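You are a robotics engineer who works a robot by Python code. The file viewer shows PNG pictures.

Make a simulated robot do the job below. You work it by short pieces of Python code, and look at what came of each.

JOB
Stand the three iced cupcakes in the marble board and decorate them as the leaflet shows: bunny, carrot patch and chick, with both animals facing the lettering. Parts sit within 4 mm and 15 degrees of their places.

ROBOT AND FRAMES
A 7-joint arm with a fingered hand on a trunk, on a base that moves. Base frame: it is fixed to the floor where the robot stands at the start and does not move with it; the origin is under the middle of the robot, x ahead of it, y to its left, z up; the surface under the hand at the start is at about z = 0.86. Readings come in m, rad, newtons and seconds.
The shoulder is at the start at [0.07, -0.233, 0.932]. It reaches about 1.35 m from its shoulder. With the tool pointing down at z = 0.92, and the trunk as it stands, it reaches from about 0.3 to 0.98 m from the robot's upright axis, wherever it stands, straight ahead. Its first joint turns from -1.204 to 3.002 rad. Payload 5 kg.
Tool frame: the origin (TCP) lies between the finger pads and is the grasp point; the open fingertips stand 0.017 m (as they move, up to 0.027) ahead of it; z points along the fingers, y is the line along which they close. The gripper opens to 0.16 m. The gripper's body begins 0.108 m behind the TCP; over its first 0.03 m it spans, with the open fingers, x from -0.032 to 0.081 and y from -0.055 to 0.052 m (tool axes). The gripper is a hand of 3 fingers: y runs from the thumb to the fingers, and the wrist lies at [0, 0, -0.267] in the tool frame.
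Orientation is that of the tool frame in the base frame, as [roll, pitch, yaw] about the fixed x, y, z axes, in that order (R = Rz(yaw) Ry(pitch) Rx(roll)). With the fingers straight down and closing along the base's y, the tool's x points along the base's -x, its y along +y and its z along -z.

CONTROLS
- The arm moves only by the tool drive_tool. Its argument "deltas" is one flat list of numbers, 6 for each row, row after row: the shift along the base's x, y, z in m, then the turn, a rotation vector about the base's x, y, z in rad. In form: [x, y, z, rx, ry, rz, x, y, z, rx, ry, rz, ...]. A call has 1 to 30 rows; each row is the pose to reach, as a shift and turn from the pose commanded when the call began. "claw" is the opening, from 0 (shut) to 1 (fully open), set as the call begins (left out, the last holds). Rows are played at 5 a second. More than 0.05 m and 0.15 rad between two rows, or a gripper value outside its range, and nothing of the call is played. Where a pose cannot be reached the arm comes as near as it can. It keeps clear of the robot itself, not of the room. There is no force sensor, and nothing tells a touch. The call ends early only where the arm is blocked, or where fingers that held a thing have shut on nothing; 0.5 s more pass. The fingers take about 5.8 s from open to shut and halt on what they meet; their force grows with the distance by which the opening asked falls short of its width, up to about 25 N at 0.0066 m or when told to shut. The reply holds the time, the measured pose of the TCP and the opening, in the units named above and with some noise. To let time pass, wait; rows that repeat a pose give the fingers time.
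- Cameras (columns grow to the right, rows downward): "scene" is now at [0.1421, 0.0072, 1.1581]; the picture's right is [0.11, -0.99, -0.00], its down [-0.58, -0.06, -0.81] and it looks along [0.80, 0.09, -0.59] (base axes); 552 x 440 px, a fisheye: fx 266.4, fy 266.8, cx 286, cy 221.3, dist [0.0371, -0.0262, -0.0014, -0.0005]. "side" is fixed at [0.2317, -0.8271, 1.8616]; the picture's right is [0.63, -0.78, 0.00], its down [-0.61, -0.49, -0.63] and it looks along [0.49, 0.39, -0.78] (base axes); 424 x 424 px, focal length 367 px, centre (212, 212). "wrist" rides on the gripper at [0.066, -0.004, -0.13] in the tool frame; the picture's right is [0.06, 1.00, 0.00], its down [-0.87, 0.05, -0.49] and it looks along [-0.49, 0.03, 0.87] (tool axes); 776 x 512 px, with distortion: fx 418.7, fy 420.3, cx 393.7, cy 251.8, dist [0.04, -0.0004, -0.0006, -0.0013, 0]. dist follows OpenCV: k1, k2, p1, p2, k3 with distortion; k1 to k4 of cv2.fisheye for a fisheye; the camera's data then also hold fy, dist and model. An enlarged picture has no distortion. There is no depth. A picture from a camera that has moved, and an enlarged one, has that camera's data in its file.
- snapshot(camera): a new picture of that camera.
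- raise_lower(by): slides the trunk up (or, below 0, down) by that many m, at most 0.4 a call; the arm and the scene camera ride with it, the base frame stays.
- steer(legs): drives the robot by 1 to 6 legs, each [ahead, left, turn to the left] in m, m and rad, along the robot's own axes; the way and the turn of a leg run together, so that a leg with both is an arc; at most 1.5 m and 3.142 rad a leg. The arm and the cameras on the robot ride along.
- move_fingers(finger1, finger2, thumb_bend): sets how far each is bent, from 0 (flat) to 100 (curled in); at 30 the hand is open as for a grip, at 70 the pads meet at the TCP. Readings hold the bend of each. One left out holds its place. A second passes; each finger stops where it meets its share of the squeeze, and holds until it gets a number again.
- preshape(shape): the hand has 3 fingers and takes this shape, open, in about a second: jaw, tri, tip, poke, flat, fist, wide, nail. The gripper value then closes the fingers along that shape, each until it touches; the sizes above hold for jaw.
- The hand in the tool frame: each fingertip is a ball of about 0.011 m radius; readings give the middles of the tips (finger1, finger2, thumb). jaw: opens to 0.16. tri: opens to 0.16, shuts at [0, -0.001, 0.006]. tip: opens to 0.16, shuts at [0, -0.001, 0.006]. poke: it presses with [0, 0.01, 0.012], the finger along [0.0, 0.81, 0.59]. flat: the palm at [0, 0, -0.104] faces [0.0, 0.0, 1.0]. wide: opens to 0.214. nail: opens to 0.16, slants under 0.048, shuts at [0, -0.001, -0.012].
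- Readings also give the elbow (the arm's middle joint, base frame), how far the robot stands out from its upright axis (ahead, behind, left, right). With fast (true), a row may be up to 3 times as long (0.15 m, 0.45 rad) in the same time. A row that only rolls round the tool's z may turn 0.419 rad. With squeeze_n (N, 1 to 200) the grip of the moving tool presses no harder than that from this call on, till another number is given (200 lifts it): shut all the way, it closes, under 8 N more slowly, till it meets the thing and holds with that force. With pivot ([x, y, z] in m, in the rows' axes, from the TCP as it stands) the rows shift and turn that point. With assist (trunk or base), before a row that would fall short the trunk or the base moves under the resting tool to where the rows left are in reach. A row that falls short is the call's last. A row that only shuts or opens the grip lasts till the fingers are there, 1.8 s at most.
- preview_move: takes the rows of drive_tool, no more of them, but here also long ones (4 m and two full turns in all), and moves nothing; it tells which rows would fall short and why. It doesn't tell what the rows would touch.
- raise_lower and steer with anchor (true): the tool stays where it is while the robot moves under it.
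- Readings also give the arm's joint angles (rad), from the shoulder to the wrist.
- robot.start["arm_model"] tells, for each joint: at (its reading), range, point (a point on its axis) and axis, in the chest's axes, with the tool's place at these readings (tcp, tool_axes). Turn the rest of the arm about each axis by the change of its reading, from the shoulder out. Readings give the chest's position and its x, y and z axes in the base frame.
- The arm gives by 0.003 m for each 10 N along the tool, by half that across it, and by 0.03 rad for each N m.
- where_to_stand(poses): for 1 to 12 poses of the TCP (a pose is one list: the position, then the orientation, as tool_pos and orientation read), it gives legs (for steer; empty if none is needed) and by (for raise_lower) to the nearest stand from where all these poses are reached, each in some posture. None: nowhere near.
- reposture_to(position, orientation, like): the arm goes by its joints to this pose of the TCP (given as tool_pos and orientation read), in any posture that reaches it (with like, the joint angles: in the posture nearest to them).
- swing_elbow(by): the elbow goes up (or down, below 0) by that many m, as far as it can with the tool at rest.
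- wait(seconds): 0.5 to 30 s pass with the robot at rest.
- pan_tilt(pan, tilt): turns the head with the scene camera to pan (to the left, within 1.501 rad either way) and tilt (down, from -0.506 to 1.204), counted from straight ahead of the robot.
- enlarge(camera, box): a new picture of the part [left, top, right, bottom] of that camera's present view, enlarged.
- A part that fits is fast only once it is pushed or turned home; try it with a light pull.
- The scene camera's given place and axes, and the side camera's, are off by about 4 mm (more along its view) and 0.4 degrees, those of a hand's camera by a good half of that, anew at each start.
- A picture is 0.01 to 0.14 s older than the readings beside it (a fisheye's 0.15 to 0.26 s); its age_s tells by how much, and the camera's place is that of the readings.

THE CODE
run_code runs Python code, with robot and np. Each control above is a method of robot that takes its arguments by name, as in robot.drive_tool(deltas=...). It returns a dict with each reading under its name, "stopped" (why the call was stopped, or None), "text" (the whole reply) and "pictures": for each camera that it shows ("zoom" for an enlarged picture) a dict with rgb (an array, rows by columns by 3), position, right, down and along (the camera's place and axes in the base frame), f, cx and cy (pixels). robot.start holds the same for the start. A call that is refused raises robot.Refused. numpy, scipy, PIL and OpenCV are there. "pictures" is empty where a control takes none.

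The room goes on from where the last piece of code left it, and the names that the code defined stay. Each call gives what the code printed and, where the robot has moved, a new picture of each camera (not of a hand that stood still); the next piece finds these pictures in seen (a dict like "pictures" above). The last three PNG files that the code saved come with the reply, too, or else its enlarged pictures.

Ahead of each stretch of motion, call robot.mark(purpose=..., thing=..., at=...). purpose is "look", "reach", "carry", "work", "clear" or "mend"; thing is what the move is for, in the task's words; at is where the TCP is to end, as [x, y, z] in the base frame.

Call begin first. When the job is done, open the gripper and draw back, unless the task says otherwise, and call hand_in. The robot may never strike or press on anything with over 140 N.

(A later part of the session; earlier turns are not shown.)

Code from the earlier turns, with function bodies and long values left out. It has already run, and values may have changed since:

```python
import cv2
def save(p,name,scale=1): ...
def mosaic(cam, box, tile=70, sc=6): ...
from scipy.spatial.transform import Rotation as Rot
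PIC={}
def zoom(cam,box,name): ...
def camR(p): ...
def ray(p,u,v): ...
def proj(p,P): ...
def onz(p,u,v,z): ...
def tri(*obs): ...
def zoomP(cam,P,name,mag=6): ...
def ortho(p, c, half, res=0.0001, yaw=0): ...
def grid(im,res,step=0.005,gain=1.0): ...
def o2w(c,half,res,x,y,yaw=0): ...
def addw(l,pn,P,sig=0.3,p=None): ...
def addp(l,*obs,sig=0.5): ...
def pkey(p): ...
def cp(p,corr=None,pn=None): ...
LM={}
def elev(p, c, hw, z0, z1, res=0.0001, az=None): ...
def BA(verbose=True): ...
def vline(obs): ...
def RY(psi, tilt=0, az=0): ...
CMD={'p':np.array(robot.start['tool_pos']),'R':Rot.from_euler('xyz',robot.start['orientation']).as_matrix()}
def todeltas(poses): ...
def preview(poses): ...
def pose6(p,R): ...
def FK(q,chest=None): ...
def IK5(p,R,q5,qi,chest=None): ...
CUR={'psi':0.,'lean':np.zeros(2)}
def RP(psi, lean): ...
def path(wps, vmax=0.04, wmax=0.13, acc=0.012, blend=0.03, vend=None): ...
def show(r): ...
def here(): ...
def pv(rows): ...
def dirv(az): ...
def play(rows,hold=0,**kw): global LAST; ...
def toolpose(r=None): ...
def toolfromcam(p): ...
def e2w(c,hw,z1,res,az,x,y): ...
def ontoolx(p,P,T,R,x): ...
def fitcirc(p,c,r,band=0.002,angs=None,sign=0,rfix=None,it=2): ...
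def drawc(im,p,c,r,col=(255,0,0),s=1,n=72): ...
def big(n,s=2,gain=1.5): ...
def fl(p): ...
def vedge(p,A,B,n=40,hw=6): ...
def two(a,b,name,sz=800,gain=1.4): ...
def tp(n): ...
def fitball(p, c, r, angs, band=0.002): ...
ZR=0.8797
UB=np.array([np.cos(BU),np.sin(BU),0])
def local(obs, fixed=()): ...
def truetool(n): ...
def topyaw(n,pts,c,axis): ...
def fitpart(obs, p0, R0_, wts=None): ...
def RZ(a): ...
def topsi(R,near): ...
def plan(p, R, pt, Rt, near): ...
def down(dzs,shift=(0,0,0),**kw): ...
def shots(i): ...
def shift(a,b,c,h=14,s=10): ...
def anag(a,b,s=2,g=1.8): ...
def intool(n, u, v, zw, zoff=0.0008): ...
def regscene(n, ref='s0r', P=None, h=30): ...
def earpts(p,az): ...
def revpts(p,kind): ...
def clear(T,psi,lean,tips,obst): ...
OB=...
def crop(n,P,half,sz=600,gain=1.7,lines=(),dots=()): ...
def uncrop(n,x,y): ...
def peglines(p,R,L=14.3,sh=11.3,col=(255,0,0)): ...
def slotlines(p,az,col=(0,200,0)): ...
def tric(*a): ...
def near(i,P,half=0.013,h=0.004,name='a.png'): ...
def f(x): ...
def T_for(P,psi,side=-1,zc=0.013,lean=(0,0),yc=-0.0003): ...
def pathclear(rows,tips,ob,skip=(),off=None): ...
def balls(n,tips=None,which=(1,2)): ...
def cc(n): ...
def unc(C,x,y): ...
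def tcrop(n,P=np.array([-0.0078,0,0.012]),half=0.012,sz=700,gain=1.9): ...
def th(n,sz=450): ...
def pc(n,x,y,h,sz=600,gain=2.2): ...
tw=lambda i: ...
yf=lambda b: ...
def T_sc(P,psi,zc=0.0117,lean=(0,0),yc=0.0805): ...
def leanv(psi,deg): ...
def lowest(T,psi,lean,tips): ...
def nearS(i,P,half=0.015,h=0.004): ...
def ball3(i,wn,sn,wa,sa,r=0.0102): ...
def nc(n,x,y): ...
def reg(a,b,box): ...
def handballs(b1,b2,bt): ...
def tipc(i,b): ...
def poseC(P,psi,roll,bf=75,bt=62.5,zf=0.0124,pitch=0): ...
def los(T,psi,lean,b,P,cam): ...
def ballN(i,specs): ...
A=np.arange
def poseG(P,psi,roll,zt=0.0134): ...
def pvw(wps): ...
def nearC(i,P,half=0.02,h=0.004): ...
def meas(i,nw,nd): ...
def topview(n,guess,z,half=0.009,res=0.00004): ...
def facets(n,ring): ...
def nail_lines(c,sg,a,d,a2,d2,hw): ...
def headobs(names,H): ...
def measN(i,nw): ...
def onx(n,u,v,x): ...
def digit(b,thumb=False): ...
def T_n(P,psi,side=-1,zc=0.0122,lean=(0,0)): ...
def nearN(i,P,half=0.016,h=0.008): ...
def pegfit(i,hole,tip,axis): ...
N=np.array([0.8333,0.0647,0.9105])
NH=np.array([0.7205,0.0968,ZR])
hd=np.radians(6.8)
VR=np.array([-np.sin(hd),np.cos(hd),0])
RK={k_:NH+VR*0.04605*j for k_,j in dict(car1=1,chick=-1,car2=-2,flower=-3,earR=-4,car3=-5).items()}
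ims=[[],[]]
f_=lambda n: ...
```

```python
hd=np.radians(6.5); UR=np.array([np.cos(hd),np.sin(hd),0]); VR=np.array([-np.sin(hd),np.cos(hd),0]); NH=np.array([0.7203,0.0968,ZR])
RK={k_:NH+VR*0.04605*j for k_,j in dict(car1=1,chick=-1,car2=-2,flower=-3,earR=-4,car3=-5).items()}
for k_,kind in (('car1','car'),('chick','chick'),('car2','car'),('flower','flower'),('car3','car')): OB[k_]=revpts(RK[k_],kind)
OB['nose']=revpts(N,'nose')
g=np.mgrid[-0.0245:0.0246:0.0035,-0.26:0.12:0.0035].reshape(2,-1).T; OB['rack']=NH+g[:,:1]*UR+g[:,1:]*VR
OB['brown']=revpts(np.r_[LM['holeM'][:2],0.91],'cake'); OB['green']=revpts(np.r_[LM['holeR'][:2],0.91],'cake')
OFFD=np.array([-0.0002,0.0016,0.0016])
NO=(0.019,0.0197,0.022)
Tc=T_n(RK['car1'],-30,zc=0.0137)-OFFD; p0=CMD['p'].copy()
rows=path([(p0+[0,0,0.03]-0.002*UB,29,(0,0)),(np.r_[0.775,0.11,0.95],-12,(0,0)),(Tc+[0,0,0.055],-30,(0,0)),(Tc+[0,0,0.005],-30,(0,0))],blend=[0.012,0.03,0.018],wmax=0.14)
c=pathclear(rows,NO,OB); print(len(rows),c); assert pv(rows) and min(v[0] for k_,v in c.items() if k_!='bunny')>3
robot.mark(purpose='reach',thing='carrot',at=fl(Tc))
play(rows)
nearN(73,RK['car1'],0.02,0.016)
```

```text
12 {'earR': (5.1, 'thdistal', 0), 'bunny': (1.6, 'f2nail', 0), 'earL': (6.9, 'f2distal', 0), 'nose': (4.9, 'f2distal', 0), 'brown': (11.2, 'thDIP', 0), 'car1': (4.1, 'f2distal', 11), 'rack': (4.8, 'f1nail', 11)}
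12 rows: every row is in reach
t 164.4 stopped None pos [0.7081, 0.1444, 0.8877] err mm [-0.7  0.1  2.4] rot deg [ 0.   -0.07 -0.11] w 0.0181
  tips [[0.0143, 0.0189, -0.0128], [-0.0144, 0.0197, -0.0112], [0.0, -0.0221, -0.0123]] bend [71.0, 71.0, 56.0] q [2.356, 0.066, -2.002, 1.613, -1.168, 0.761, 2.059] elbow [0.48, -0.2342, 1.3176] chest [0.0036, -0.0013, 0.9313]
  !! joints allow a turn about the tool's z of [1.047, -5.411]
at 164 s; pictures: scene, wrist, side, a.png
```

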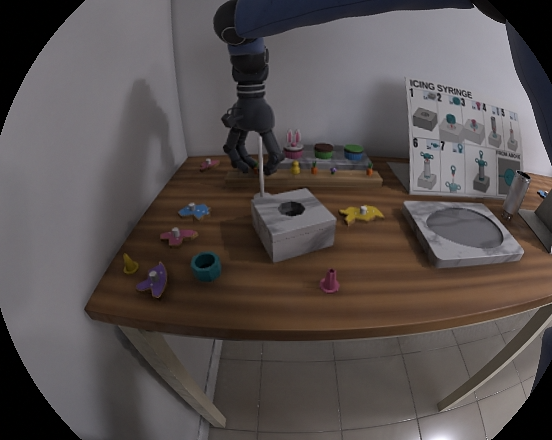

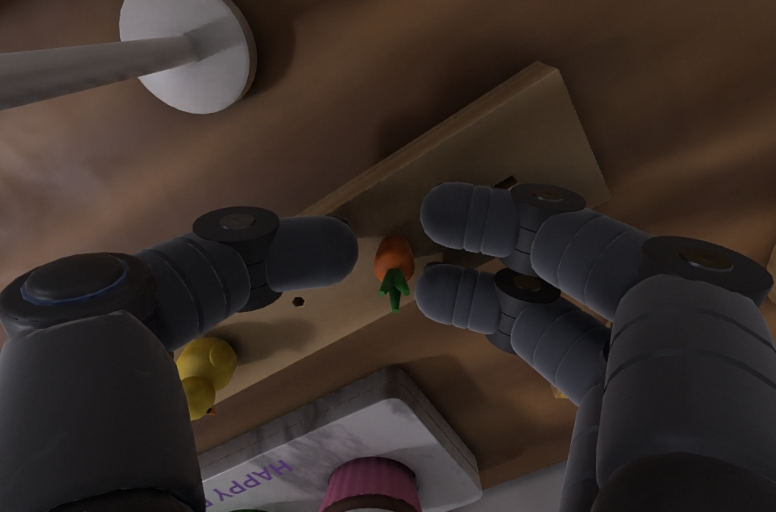

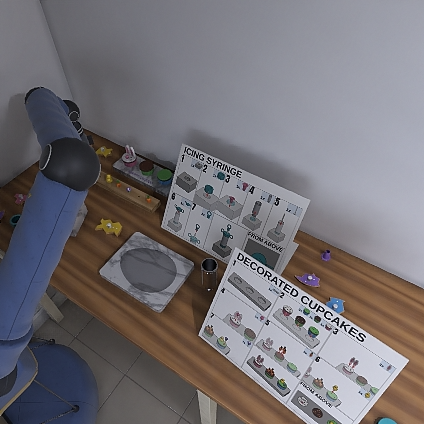

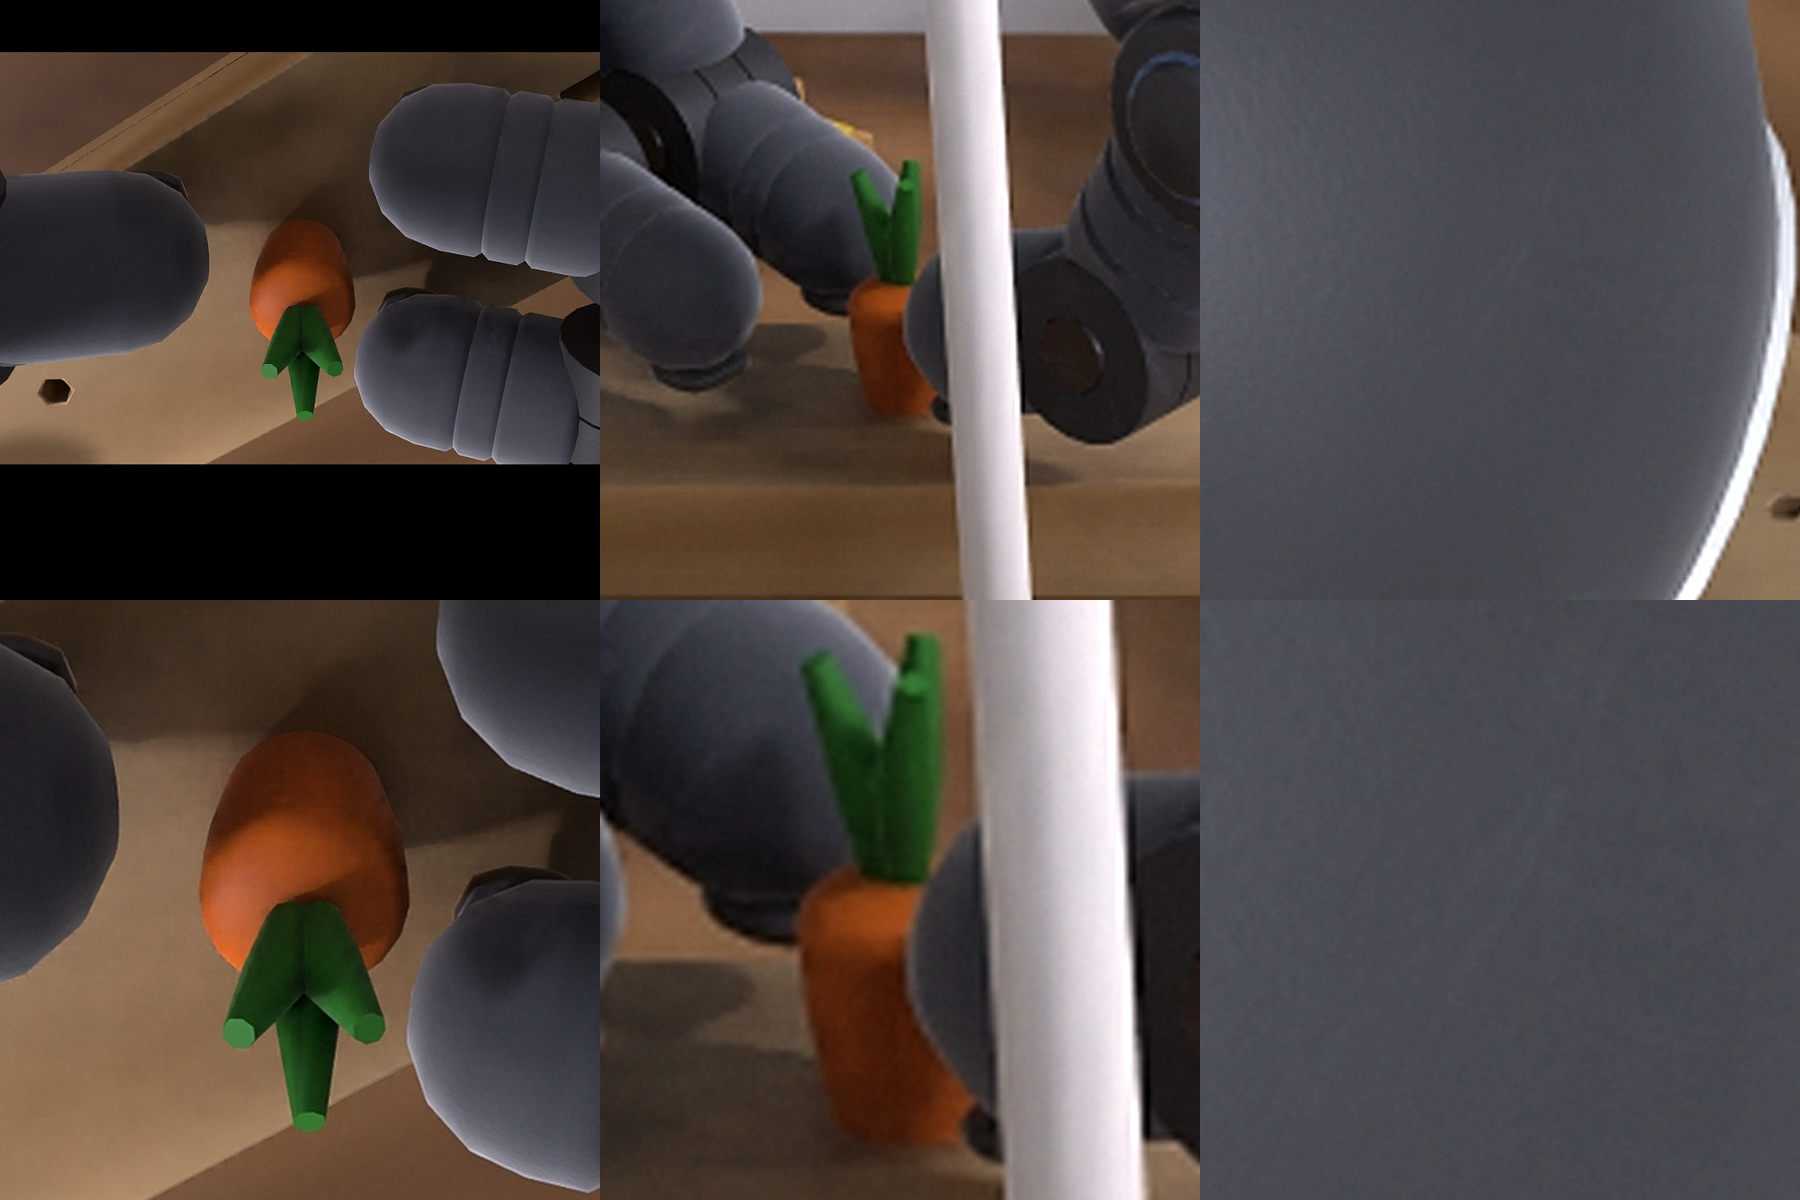

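```python
def carmeas(i,picks,ball=None):
    obs=[]
    for c,pts in picks.items():
        obs+=[('L%d'%j,)+uncrop(c+str(i),*xy) for j,xy in enumerate(pts) if xy is not None]
    if ball: obs+=ballN(*ball)
    X=local(obs); Ls=np.array([X['L%d'%j] for j in range(3)]); c=Ls.mean(0); T_,R_=truetool('w%s'%i)
    print('leaf centre',c,'az',np.round(np.degrees(np.arctan2(*(Ls-c)[:,1::-1].T)),1),'z',Ls[:,2],'off',T_-CMD['p'])
    print('in tool',R_.T@(c-T_),{k_:R_.T@(v-T_) for k_,v in X.items() if k_[0]=='f'}); return R_.T@(c-T_),c
ct,cw=carmeas(73,dict(w=[(239,1032),(369,1028),(309,1121)],s=[(913,683),(816,660),(921,639)]),(0,[('w73',A(110,250,3)),('s73',A(-40,80,3))]))
```

```text
w73 9.97 0.98  s73 10.22 0.75
res mm [0.02 0.   0.04 0.1  0.   0.17 0.01 0.06]
leaf centre [0.7155 0.1426 0.913 ] az [-144.2   96.1  -23.6] z [0.913  0.913  0.9129] off [-0.0007  0.0001  0.0013]
in tool [-0.0074  0.0022 -0.0263] {'f0': array([ 0.0165,  0.0184, -0.014 ])}
at 164 s; pictures: none, as the robot has not moved
```

```python
down((2.5,5,5.6),shift=CMD['R']@np.array([0,0.0019,0]))
down((0,),claw=0,squeeze_n=6)
nearN(74,RK['car1'],0.02,0.016)
```

```text
t 165.2 stopped None pos [0.7082, 0.1457, 0.8822] err mm [-1.5 -0.2  2.5] rot deg [ 0.   -0.07 -0.11] w 0.0181
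  tips [[0.0143, 0.0189, -0.0128], [-0.0144, 0.0197, -0.0112], [0.0, -0.0221, -0.0123]] bend [71.0, 71.0, 56.0] q [2.347, 0.065, -2.002, 1.614, -1.164, 0.75, 2.061] elbow [0.4846, -0.2326, 1.317] chest [0.0036, -0.0014, 0.9313]
  !! joints allow a turn about the tool's z of [1.047, -5.411]
t 166.4 stopped None pos [0.7082, 0.146, 0.8822] err mm [-1.5  0.1  2.5] rot deg [ 0.   -0.07 -0.11] w 0.0048
  tips [[0.016, 0.0093, -0.0124], [-0.0155, 0.0138, -0.0118], [-0.0001, -0.0152, -0.0133]] bend [75.0, 73.0, 59.0] q [2.347, 0.065, -2.002, 1.614, -1.164, 0.75, 2.061] elbow [0.4846, -0.2326, 1.317] chest [0.0036, -0.0013, 0.9312]
  !! joints allow a turn about the tool's z of [1.047, -5.411]
at 166 s; pictures: scene, wrist, side, a.png
```

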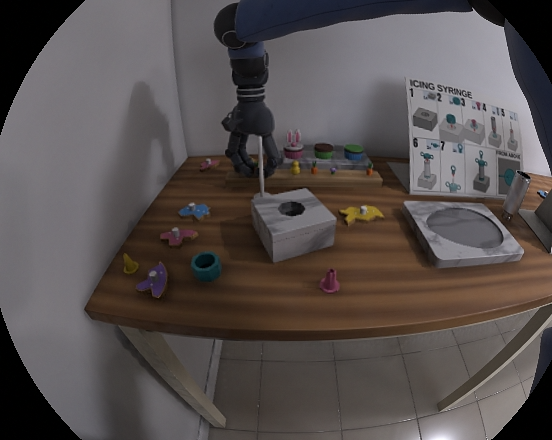

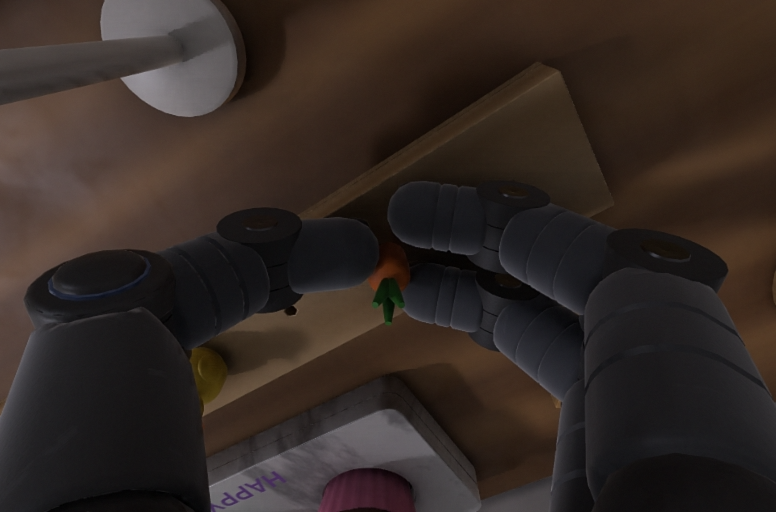

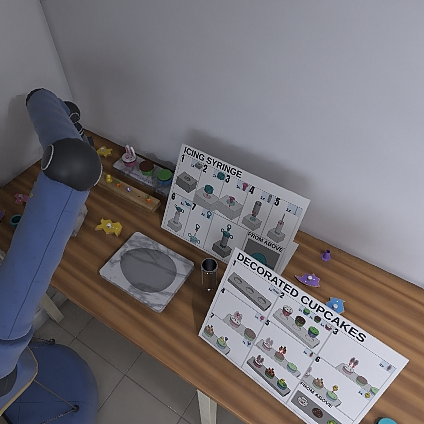

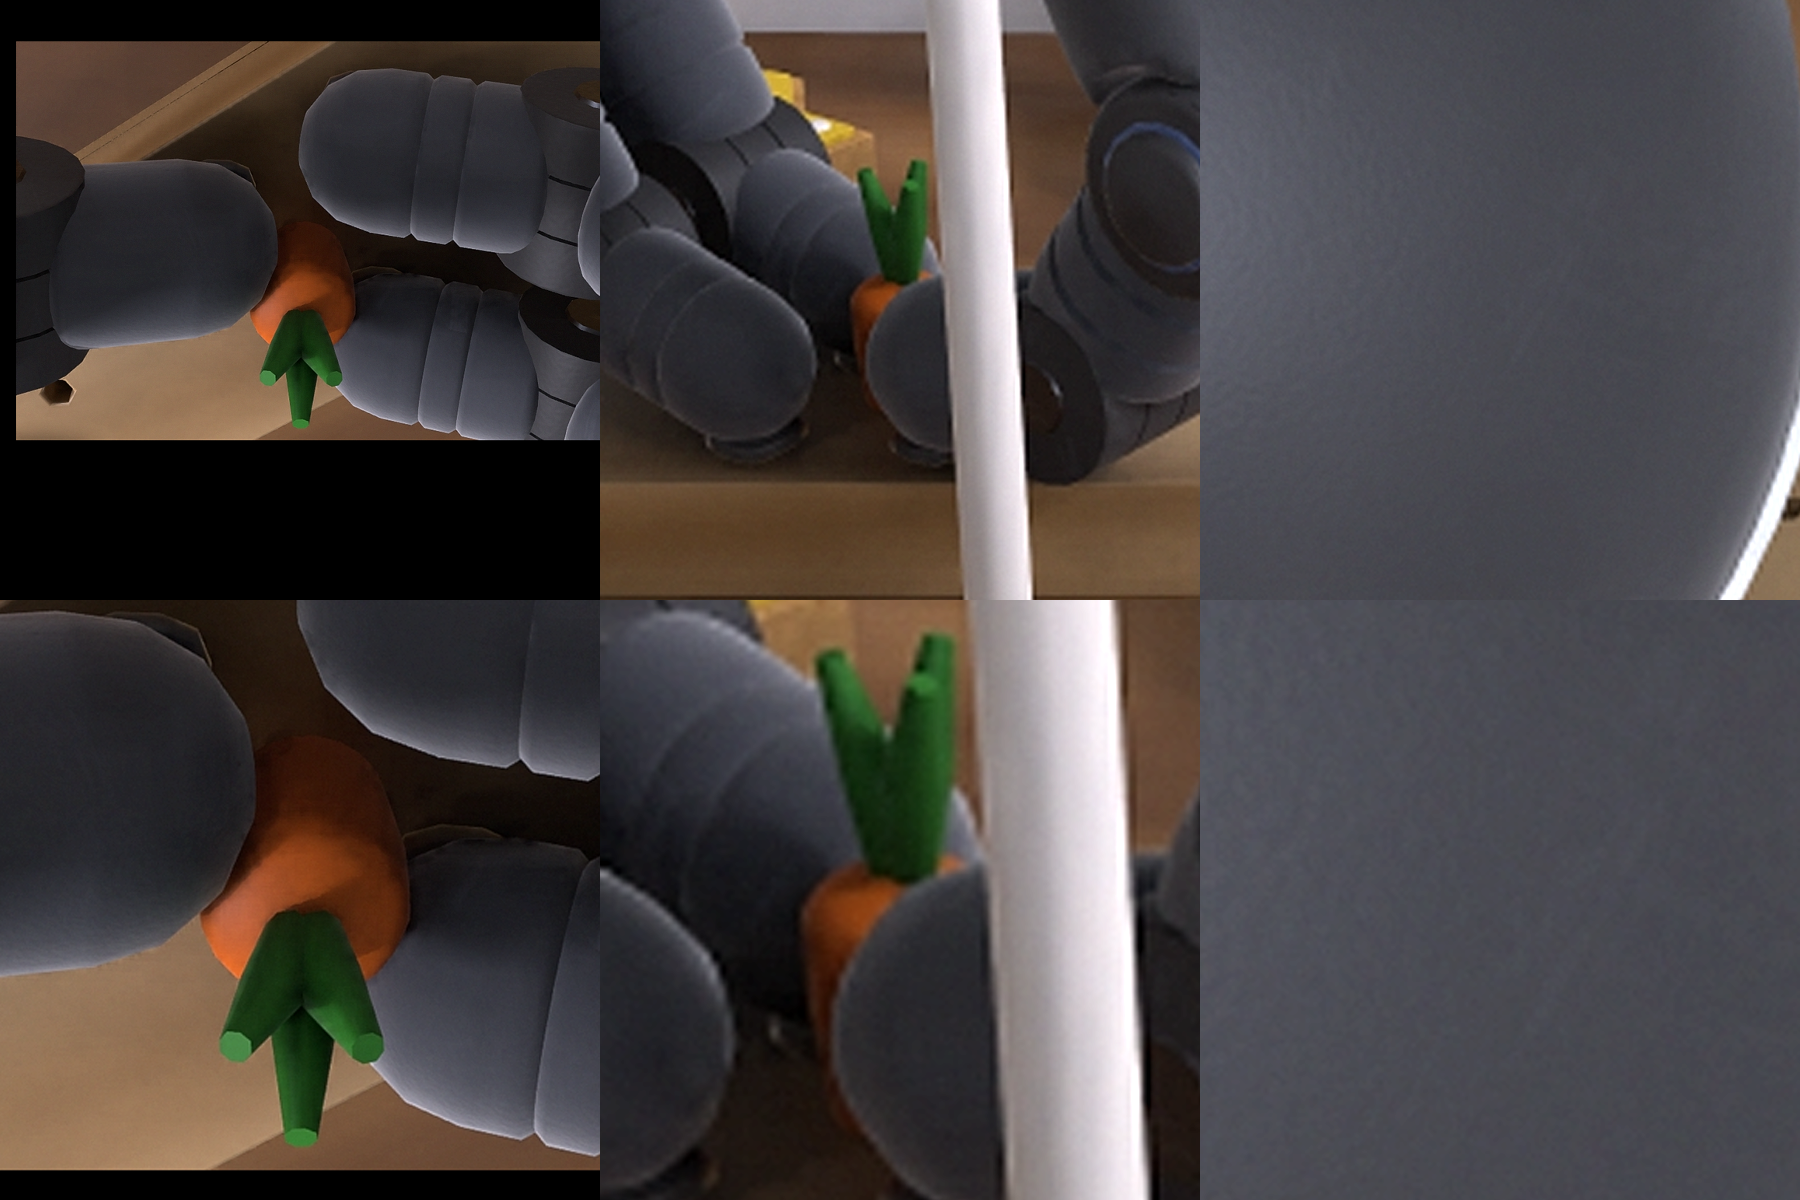

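```python
HB=np.r_[LM['brB'][:2],0.9102]; HL_=np.r_[LM['brL'][:2],0.9102]; HR_=np.r_[LM['brR'][:2],0.9102]
NG=(0.0093,0.0138,0.0152); OFFP=np.array([-0.0005,0.0018,0.001])
del OB['car1']
Tp=T_n(HB,31,zc=0.0137)-OFFP; p0=CMD['p'].copy()
rows=path([(p0+[0,0,0.06],-30,(0,0)),(np.r_[0.775,0.0,0.95],20,(0,0)),(Tp+[0,0,0.034]-0.012*UB,31,(0,0)),(Tp+[0,0,0.0185],31,(0,0))],blend=[0.025,0.045,0.012],wmax=0.14,acc=0.009)
c=pathclear(rows,NG,OB); print(len(rows),c,np.round(rows[:3,:3]-p0,4)); assert pv(rows) and min(v[0] for k_,v in c.items() if k_!='rack')>3
robot.mark(purpose='carry',thing='carrot',at=fl(Tp))
play(rows)
nearN(75,HB,0.012,0.006)
```

```text
14 {'rack': (1.6, 'thnail', 0), 'earR': (17.2, 'f2DIP', 13), 'wall': (14.2, 'wrist', 13), 'brown': (19.0, 'f2nail', 13)} [[ 0.      0.      0.007 ]
 [ 0.      0.      0.0227]
 [ 0.0005 -0.0011  0.047 ]]
14 rows: every row is in reach
t 169.7 stopped None pos [0.86, -0.0235, 0.9308] err mm [-0.9 -0.9  0.9] rot deg [-0.09 -0.25 -0.14] w 0.0028
  tips [[0.0151, 0.0071, -0.0121], [-0.0155, 0.0138, -0.0118], [-0.0001, -0.0152, -0.0133]] bend [76.0, 73.0, 60.0] q [2.395, 0.103, -2.328, 1.339, -1.168, 0.927, 0.565] elbow [0.472, -0.2625, 1.3285] chest [0.0037, -0.0025, 0.9319]
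  !! joints allow a turn about the tool's z of [2.443, -3.665]
at 170 s; pictures: scene, wrist, side, a.png
```

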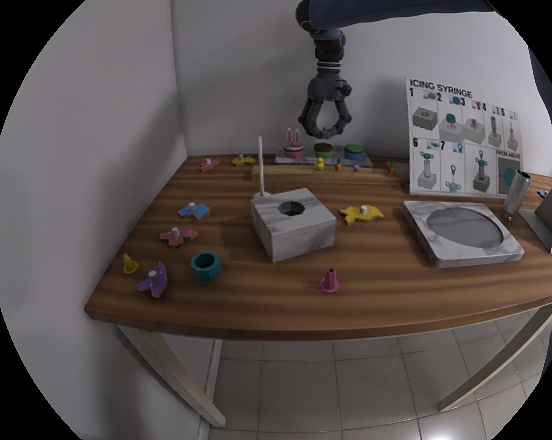

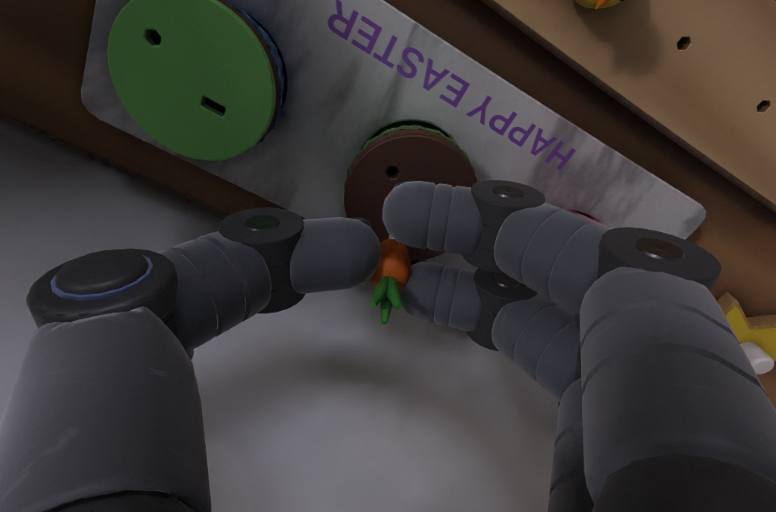

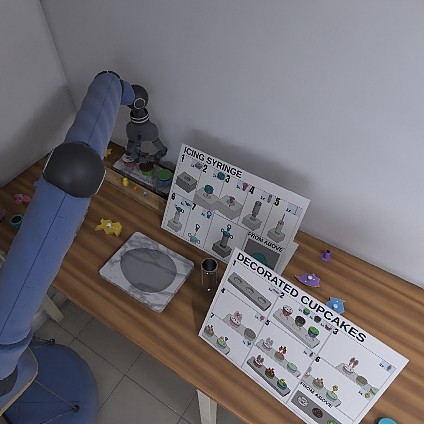

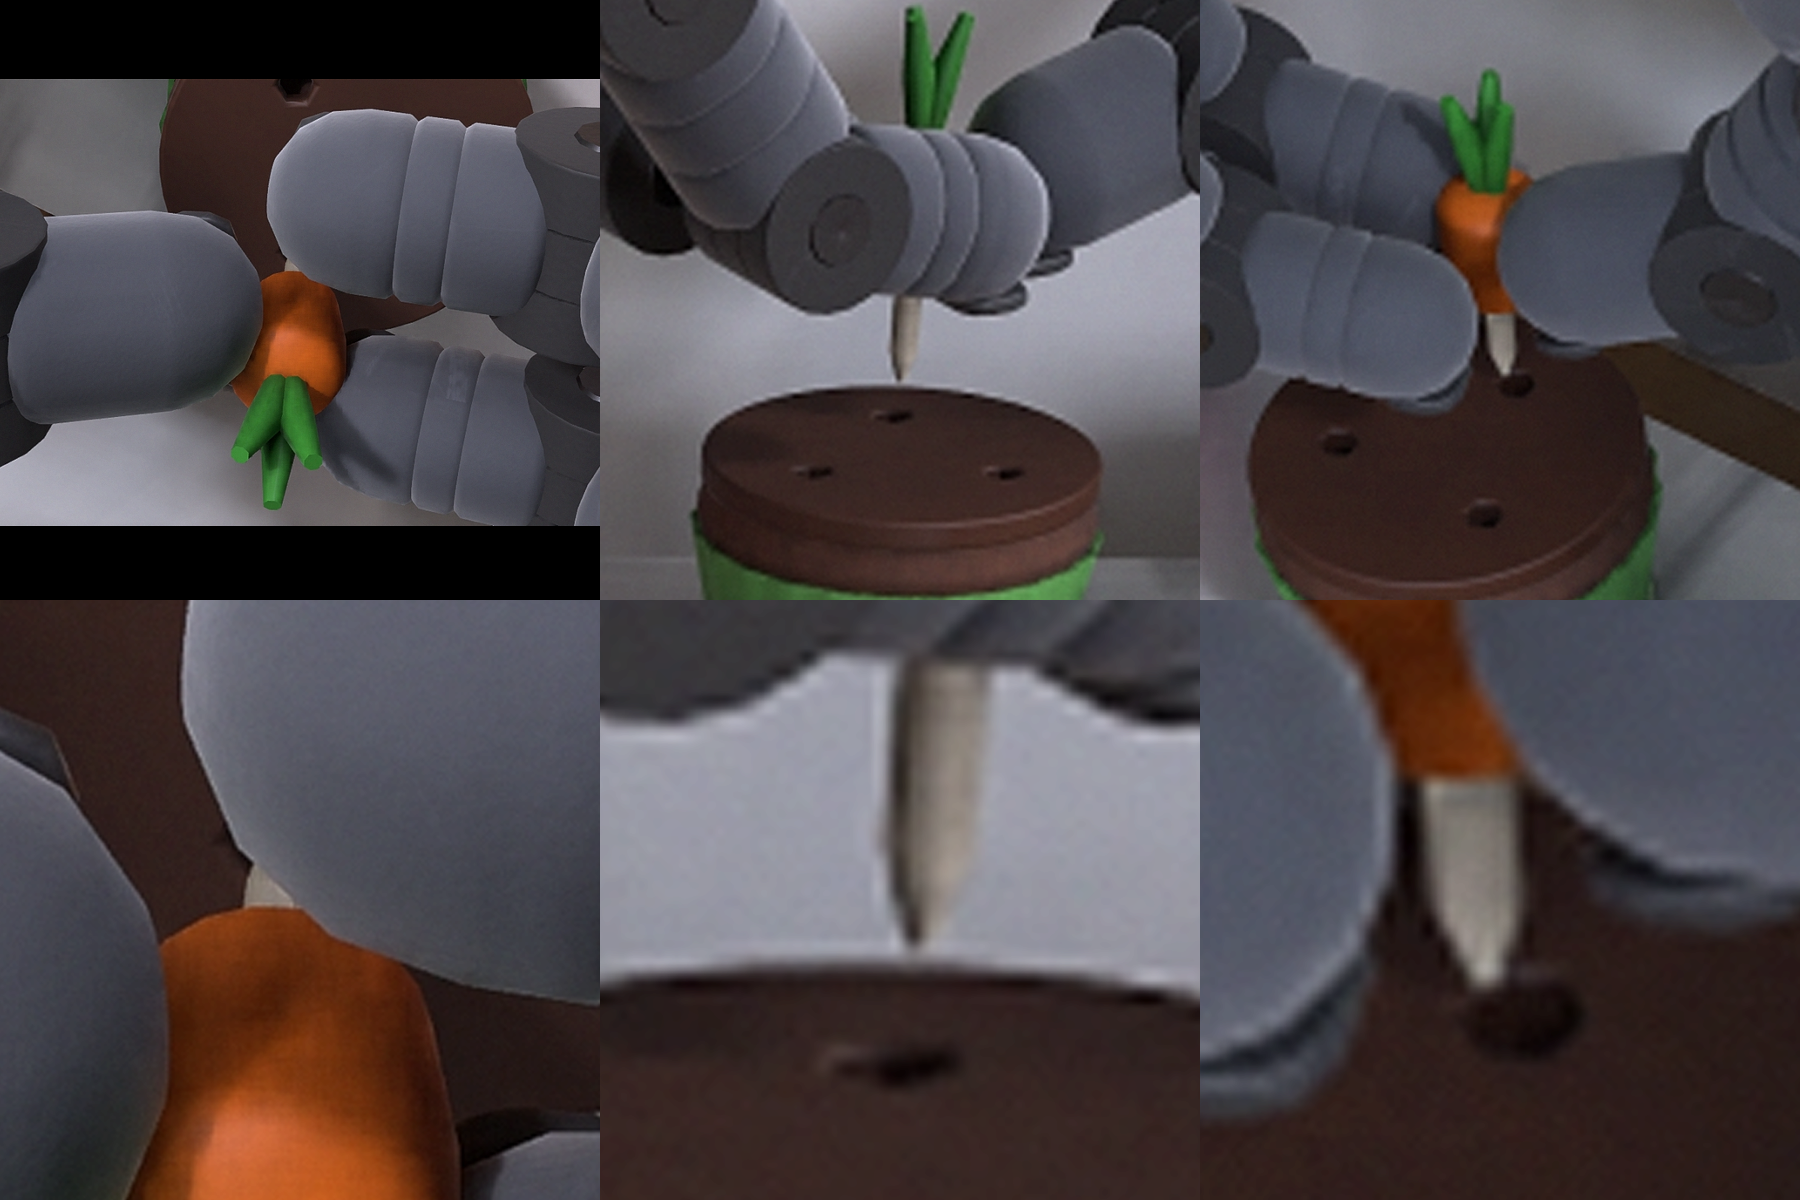

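```python
zoom('scene',[225,110,455,225],'s75r'); zoom('side',[70,135,215,250],'d75r'); zoom('scene',[340,135,430,205],'s75e'); zoom('side',[125,170,195,240],'d75e')
def fit(n,w,g=1.6):
    im=PIC[n]['rgb']; return cv2.resize(np.clip(im*g,0,255).astype(np.uint8),(w,int(im.shape[0]*w/im.shape[1])),interpolation=cv2.INTER_CUBIC)
a,b,c,d=fit('s75r',900),fit('s75e',900),fit('d75r',800),fit('d75e',800)
L_=np.vstack([a,b]); R__=np.vstack([c,d]); H_=max(len(L_),len(R__)); pad=lambda im:np.vstack([im,np.zeros((H_-len(im),im.shape[1],3),np.uint8)])
save(np.hstack([pad(L_),pad(R__)]),'a.png')
```

```text
at 170 s; pictures: a.png
```

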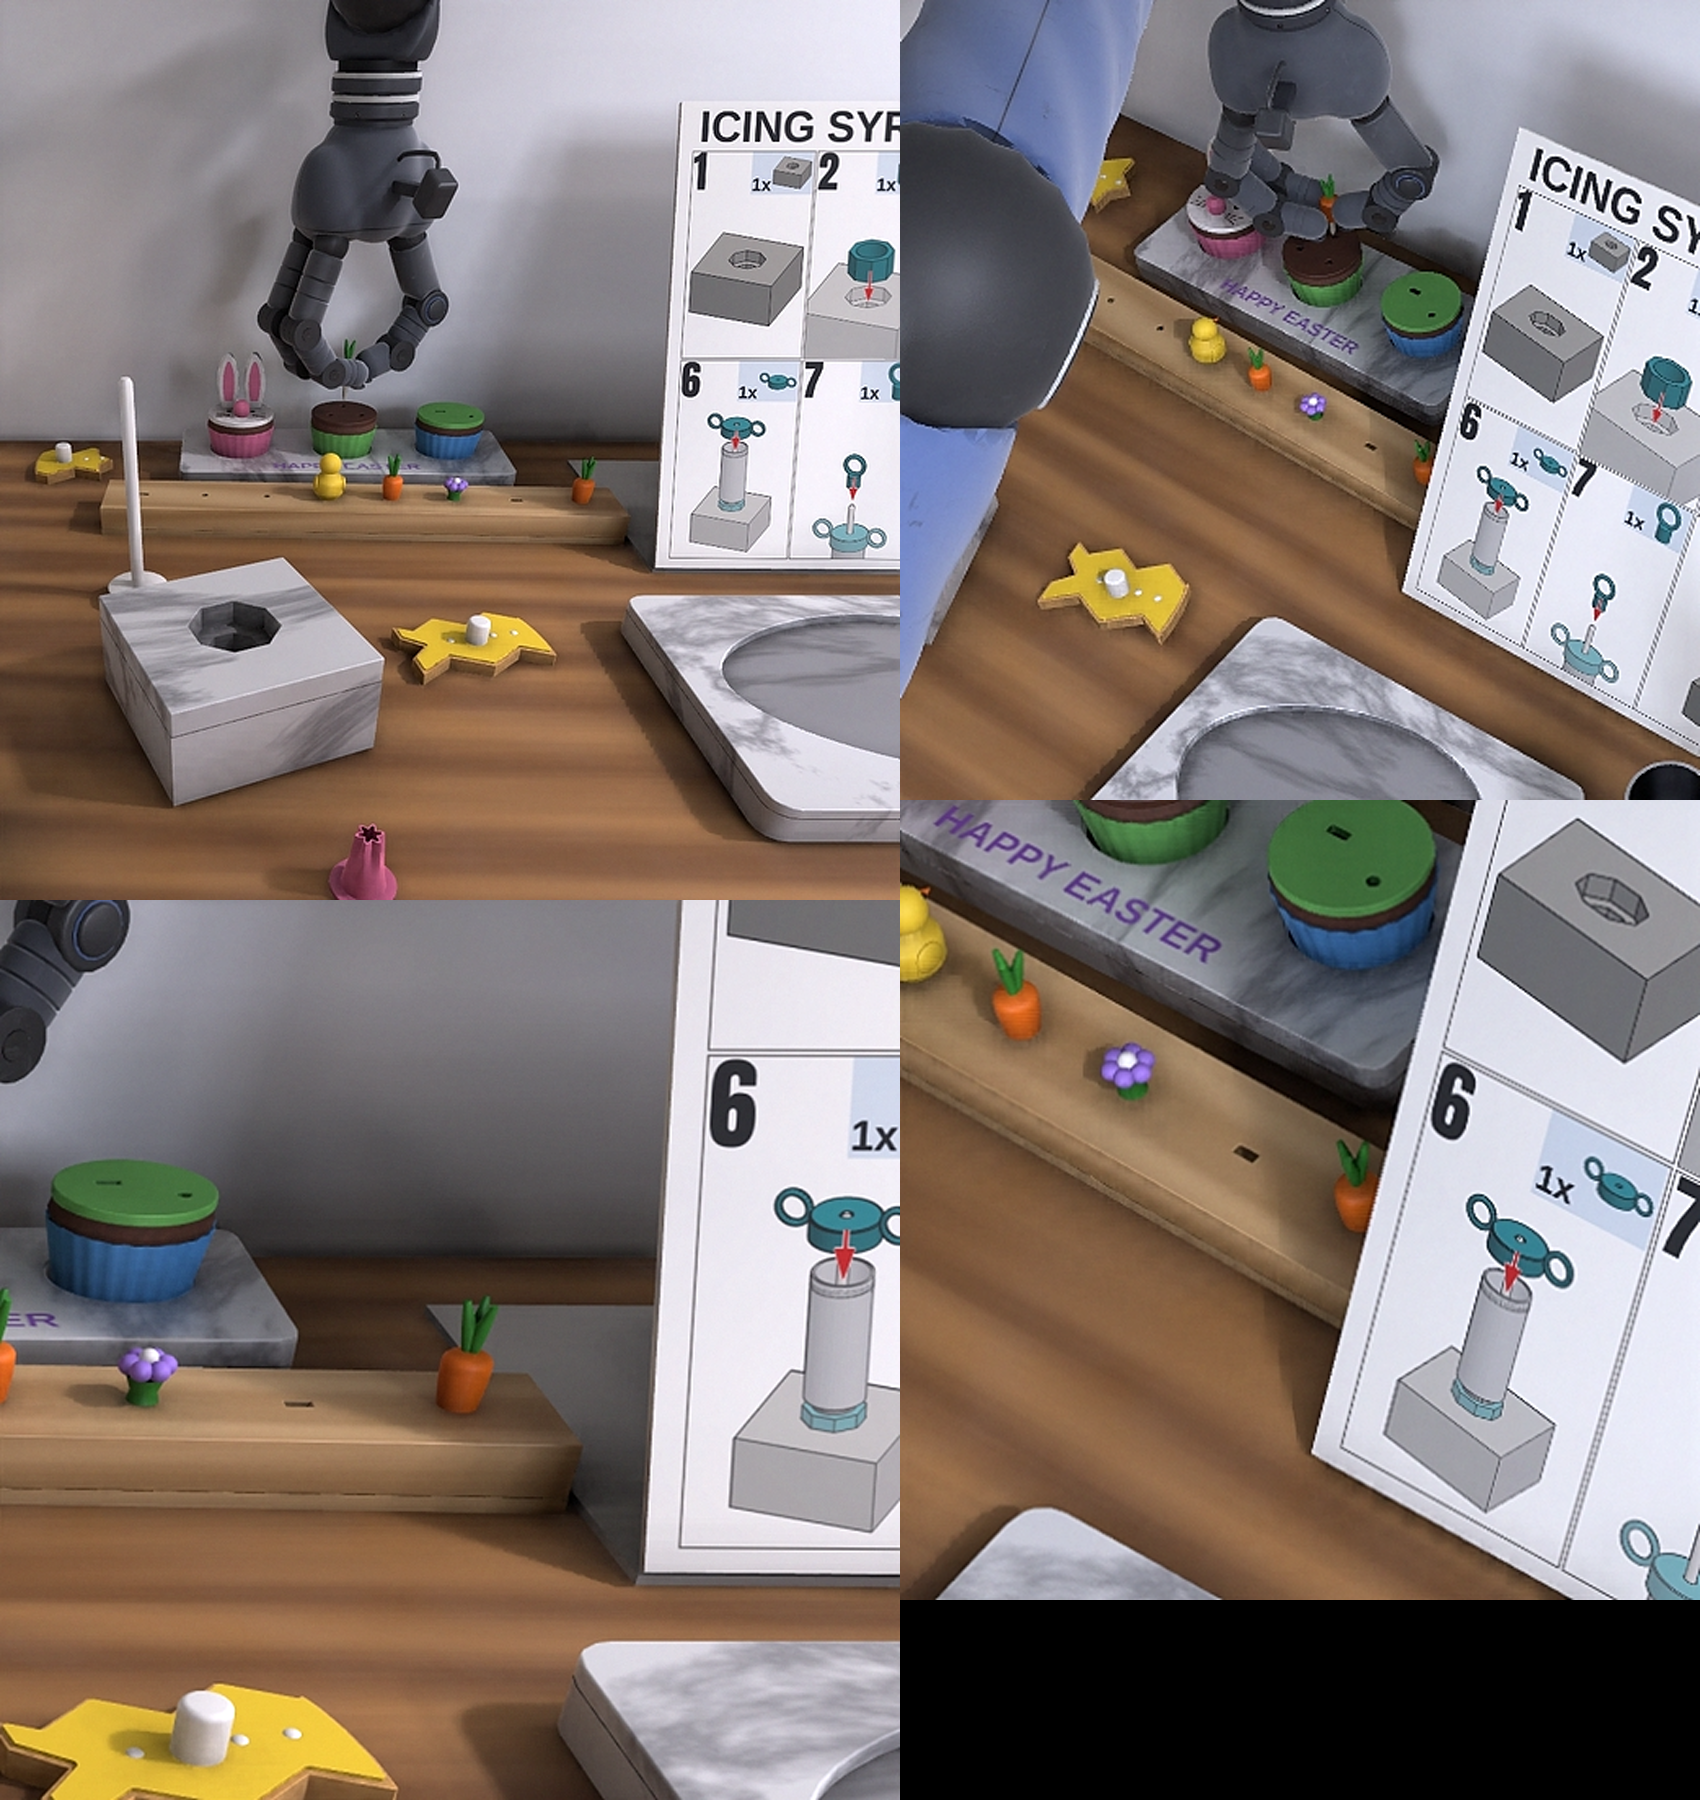

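```python
[crop(c+'75',HB+[0,0,0.006],0.012) for c in 'wsd']
obs=[('hole',)+uncrop('s75',892,1065),('hole',)+uncrop('d75',1522,1014),('tip',)+uncrop('s75',916,947),('tip',)+uncrop('d75',1487,982)]
zoom('wrist',[300,110,490,335],'w75b'); zoomP('scene',HB+[0,0,0.025],'s75b',10)
save(np.vstack([np.hstack([crop(n,HB+[0,0,0.049],0.012) for n in('w75','s75b','d75')]),np.hstack([crop('w75b',HR_,0.012),crop('s75',HR_,0.012),crop('d75e',HR_,0.012)])]),'a.png')
```

```text
at 170 s; pictures: a.png
```

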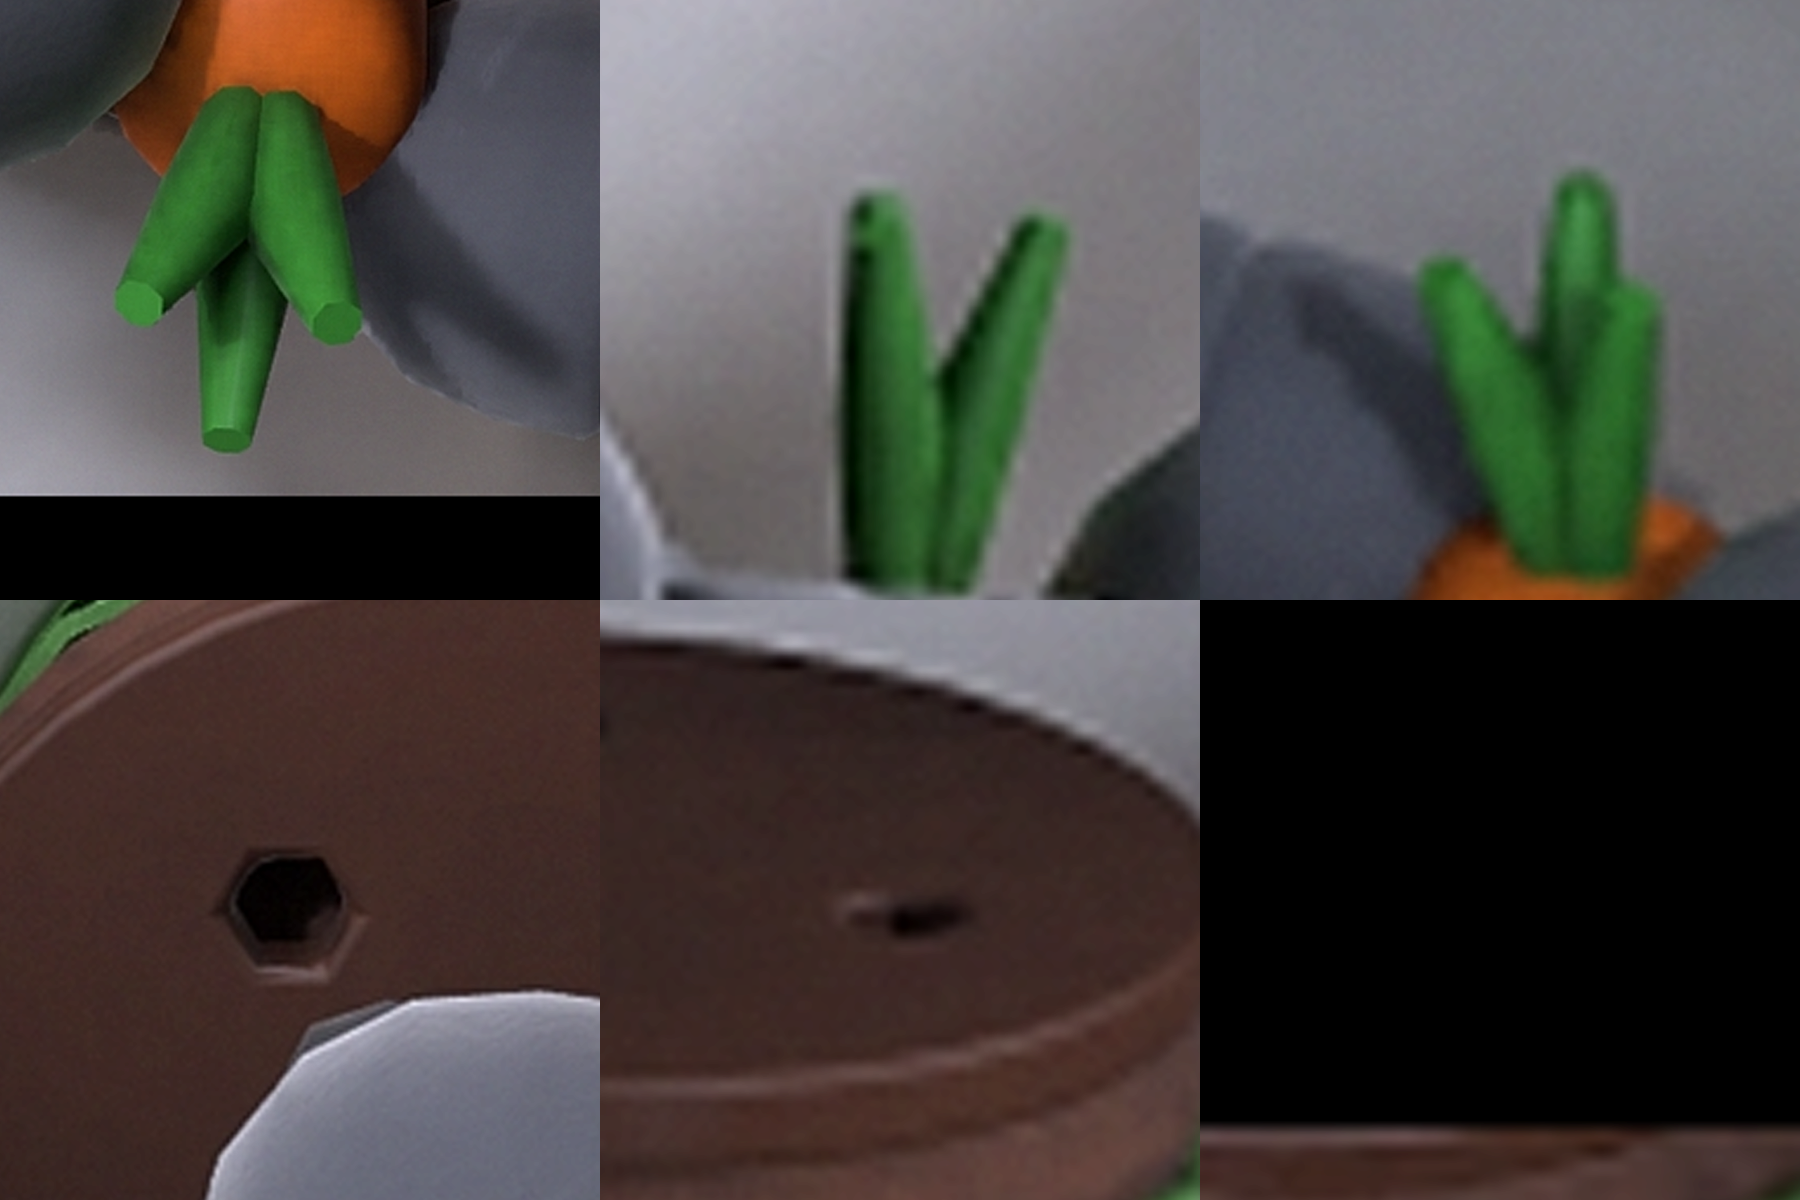

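```python
obs+=[('A',)+uncrop('w75',139,303),('B',)+uncrop('w75',336,323),('C',)+uncrop('w75',226,439),
('A',)+uncrop('s75b',1043,225),('B',)+uncrop('s75b',873,238),('C',)+uncrop('s75b',876,198),
('A',)+uncrop('d75',1634,301),('B',)+uncrop('d75',1444,274),('C',)+uncrop('d75',1583,184),
('hR',)+uncrop('w75b',290,913),('hR',)+uncrop('s75',902,914)]
X=local(obs); top=(X['A']+X['B']+X['C'])/3; ax=top-X['tip']
print('hole',X['hole'],'hR',X['hR'],'tip-hole',(X['tip']-X['hole'])*1e3,'len',np.linalg.norm(ax),'lean',np.degrees(np.arctan(ax[:2]/ax[2])),'az',[round(np.degrees(np.arctan2(*(X[k_]-top)[1::-1]))) for k_ in 'ABC'])
print(truetool('w75')[0]-CMD['p'])
```

```text
res mm [0.48 0.48 0.25 0.25 0.04 0.03 0.01 0.2  0.19 0.11 0.07 0.08 0.1  0.06 0.27]
hole [ 0.8669 -0.0163  0.9087] hR [ 0.8463 -0.0307  0.9085] tip-hole [-2.3643 -0.9609  5.0234] len 0.04701488207219952 lean [ 5.2628 -0.3744] az [-90, 149, 30]
[-0.0007  0.0003  0.0014]
at 170 s; pictures: none, as the robot has not moved
```

```python
def aim(tip,tipT,lean,dpsi=0,off=None):
    D=RZ(dpsi)@Rot.from_rotvec(np.radians([lean[1],-lean[0],0])).as_matrix()
    psi,L=topsi(D@CMD['R'],CUR['psi']); return tipT+D@(CMD['p']+off-tip)-off,psi,L
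off=truetool('w75')[0]-CMD['p']
tg=aim(X['tip'],X['hole']+[0,0,0.0015],(4.6,-0.4),2,off); print(tg,CMD['p'])
rows=path([tg],vmax=0.01,wmax=0.04,acc=0.005); print(len(rows),pathclear(rows,NG,OB))
play(rows)
nearN(76,HB,0.012,0.006)
```

```text
(array([ 0.862 , -0.0217,  0.926 ]), np.float64(33.0), array([-4.6112,  0.2392])) [ 0.8609 -0.0226  0.9299]
4 {'wall': (15.3, 'wrist', 0), 'earR': (15.1, 'f2PIP', 3), 'brown': (13.6, 'f1nail', 3)}
t 170.7 stopped None pos [0.8624, -0.0205, 0.9269] err mm [0.4 1.2 0.9] rot deg [ 0.16 -0.16 -0.16] w 0.0029
  tips [[0.0151, 0.0071, -0.0121], [-0.0145, 0.0126, -0.011], [-0.0001, -0.0152, -0.0133]] bend [76.0, 73.0, 60.0] q [2.405, 0.143, -2.288, 1.414, -1.124, 0.813, 0.607] elbow [0.4638, -0.2827, 1.3294] chest [0.0037, -0.0025, 0.9319]
  !! joints allow a turn about the tool's z of [2.443, -3.84]
at 171 s; pictures: scene, wrist, side, a.png
```

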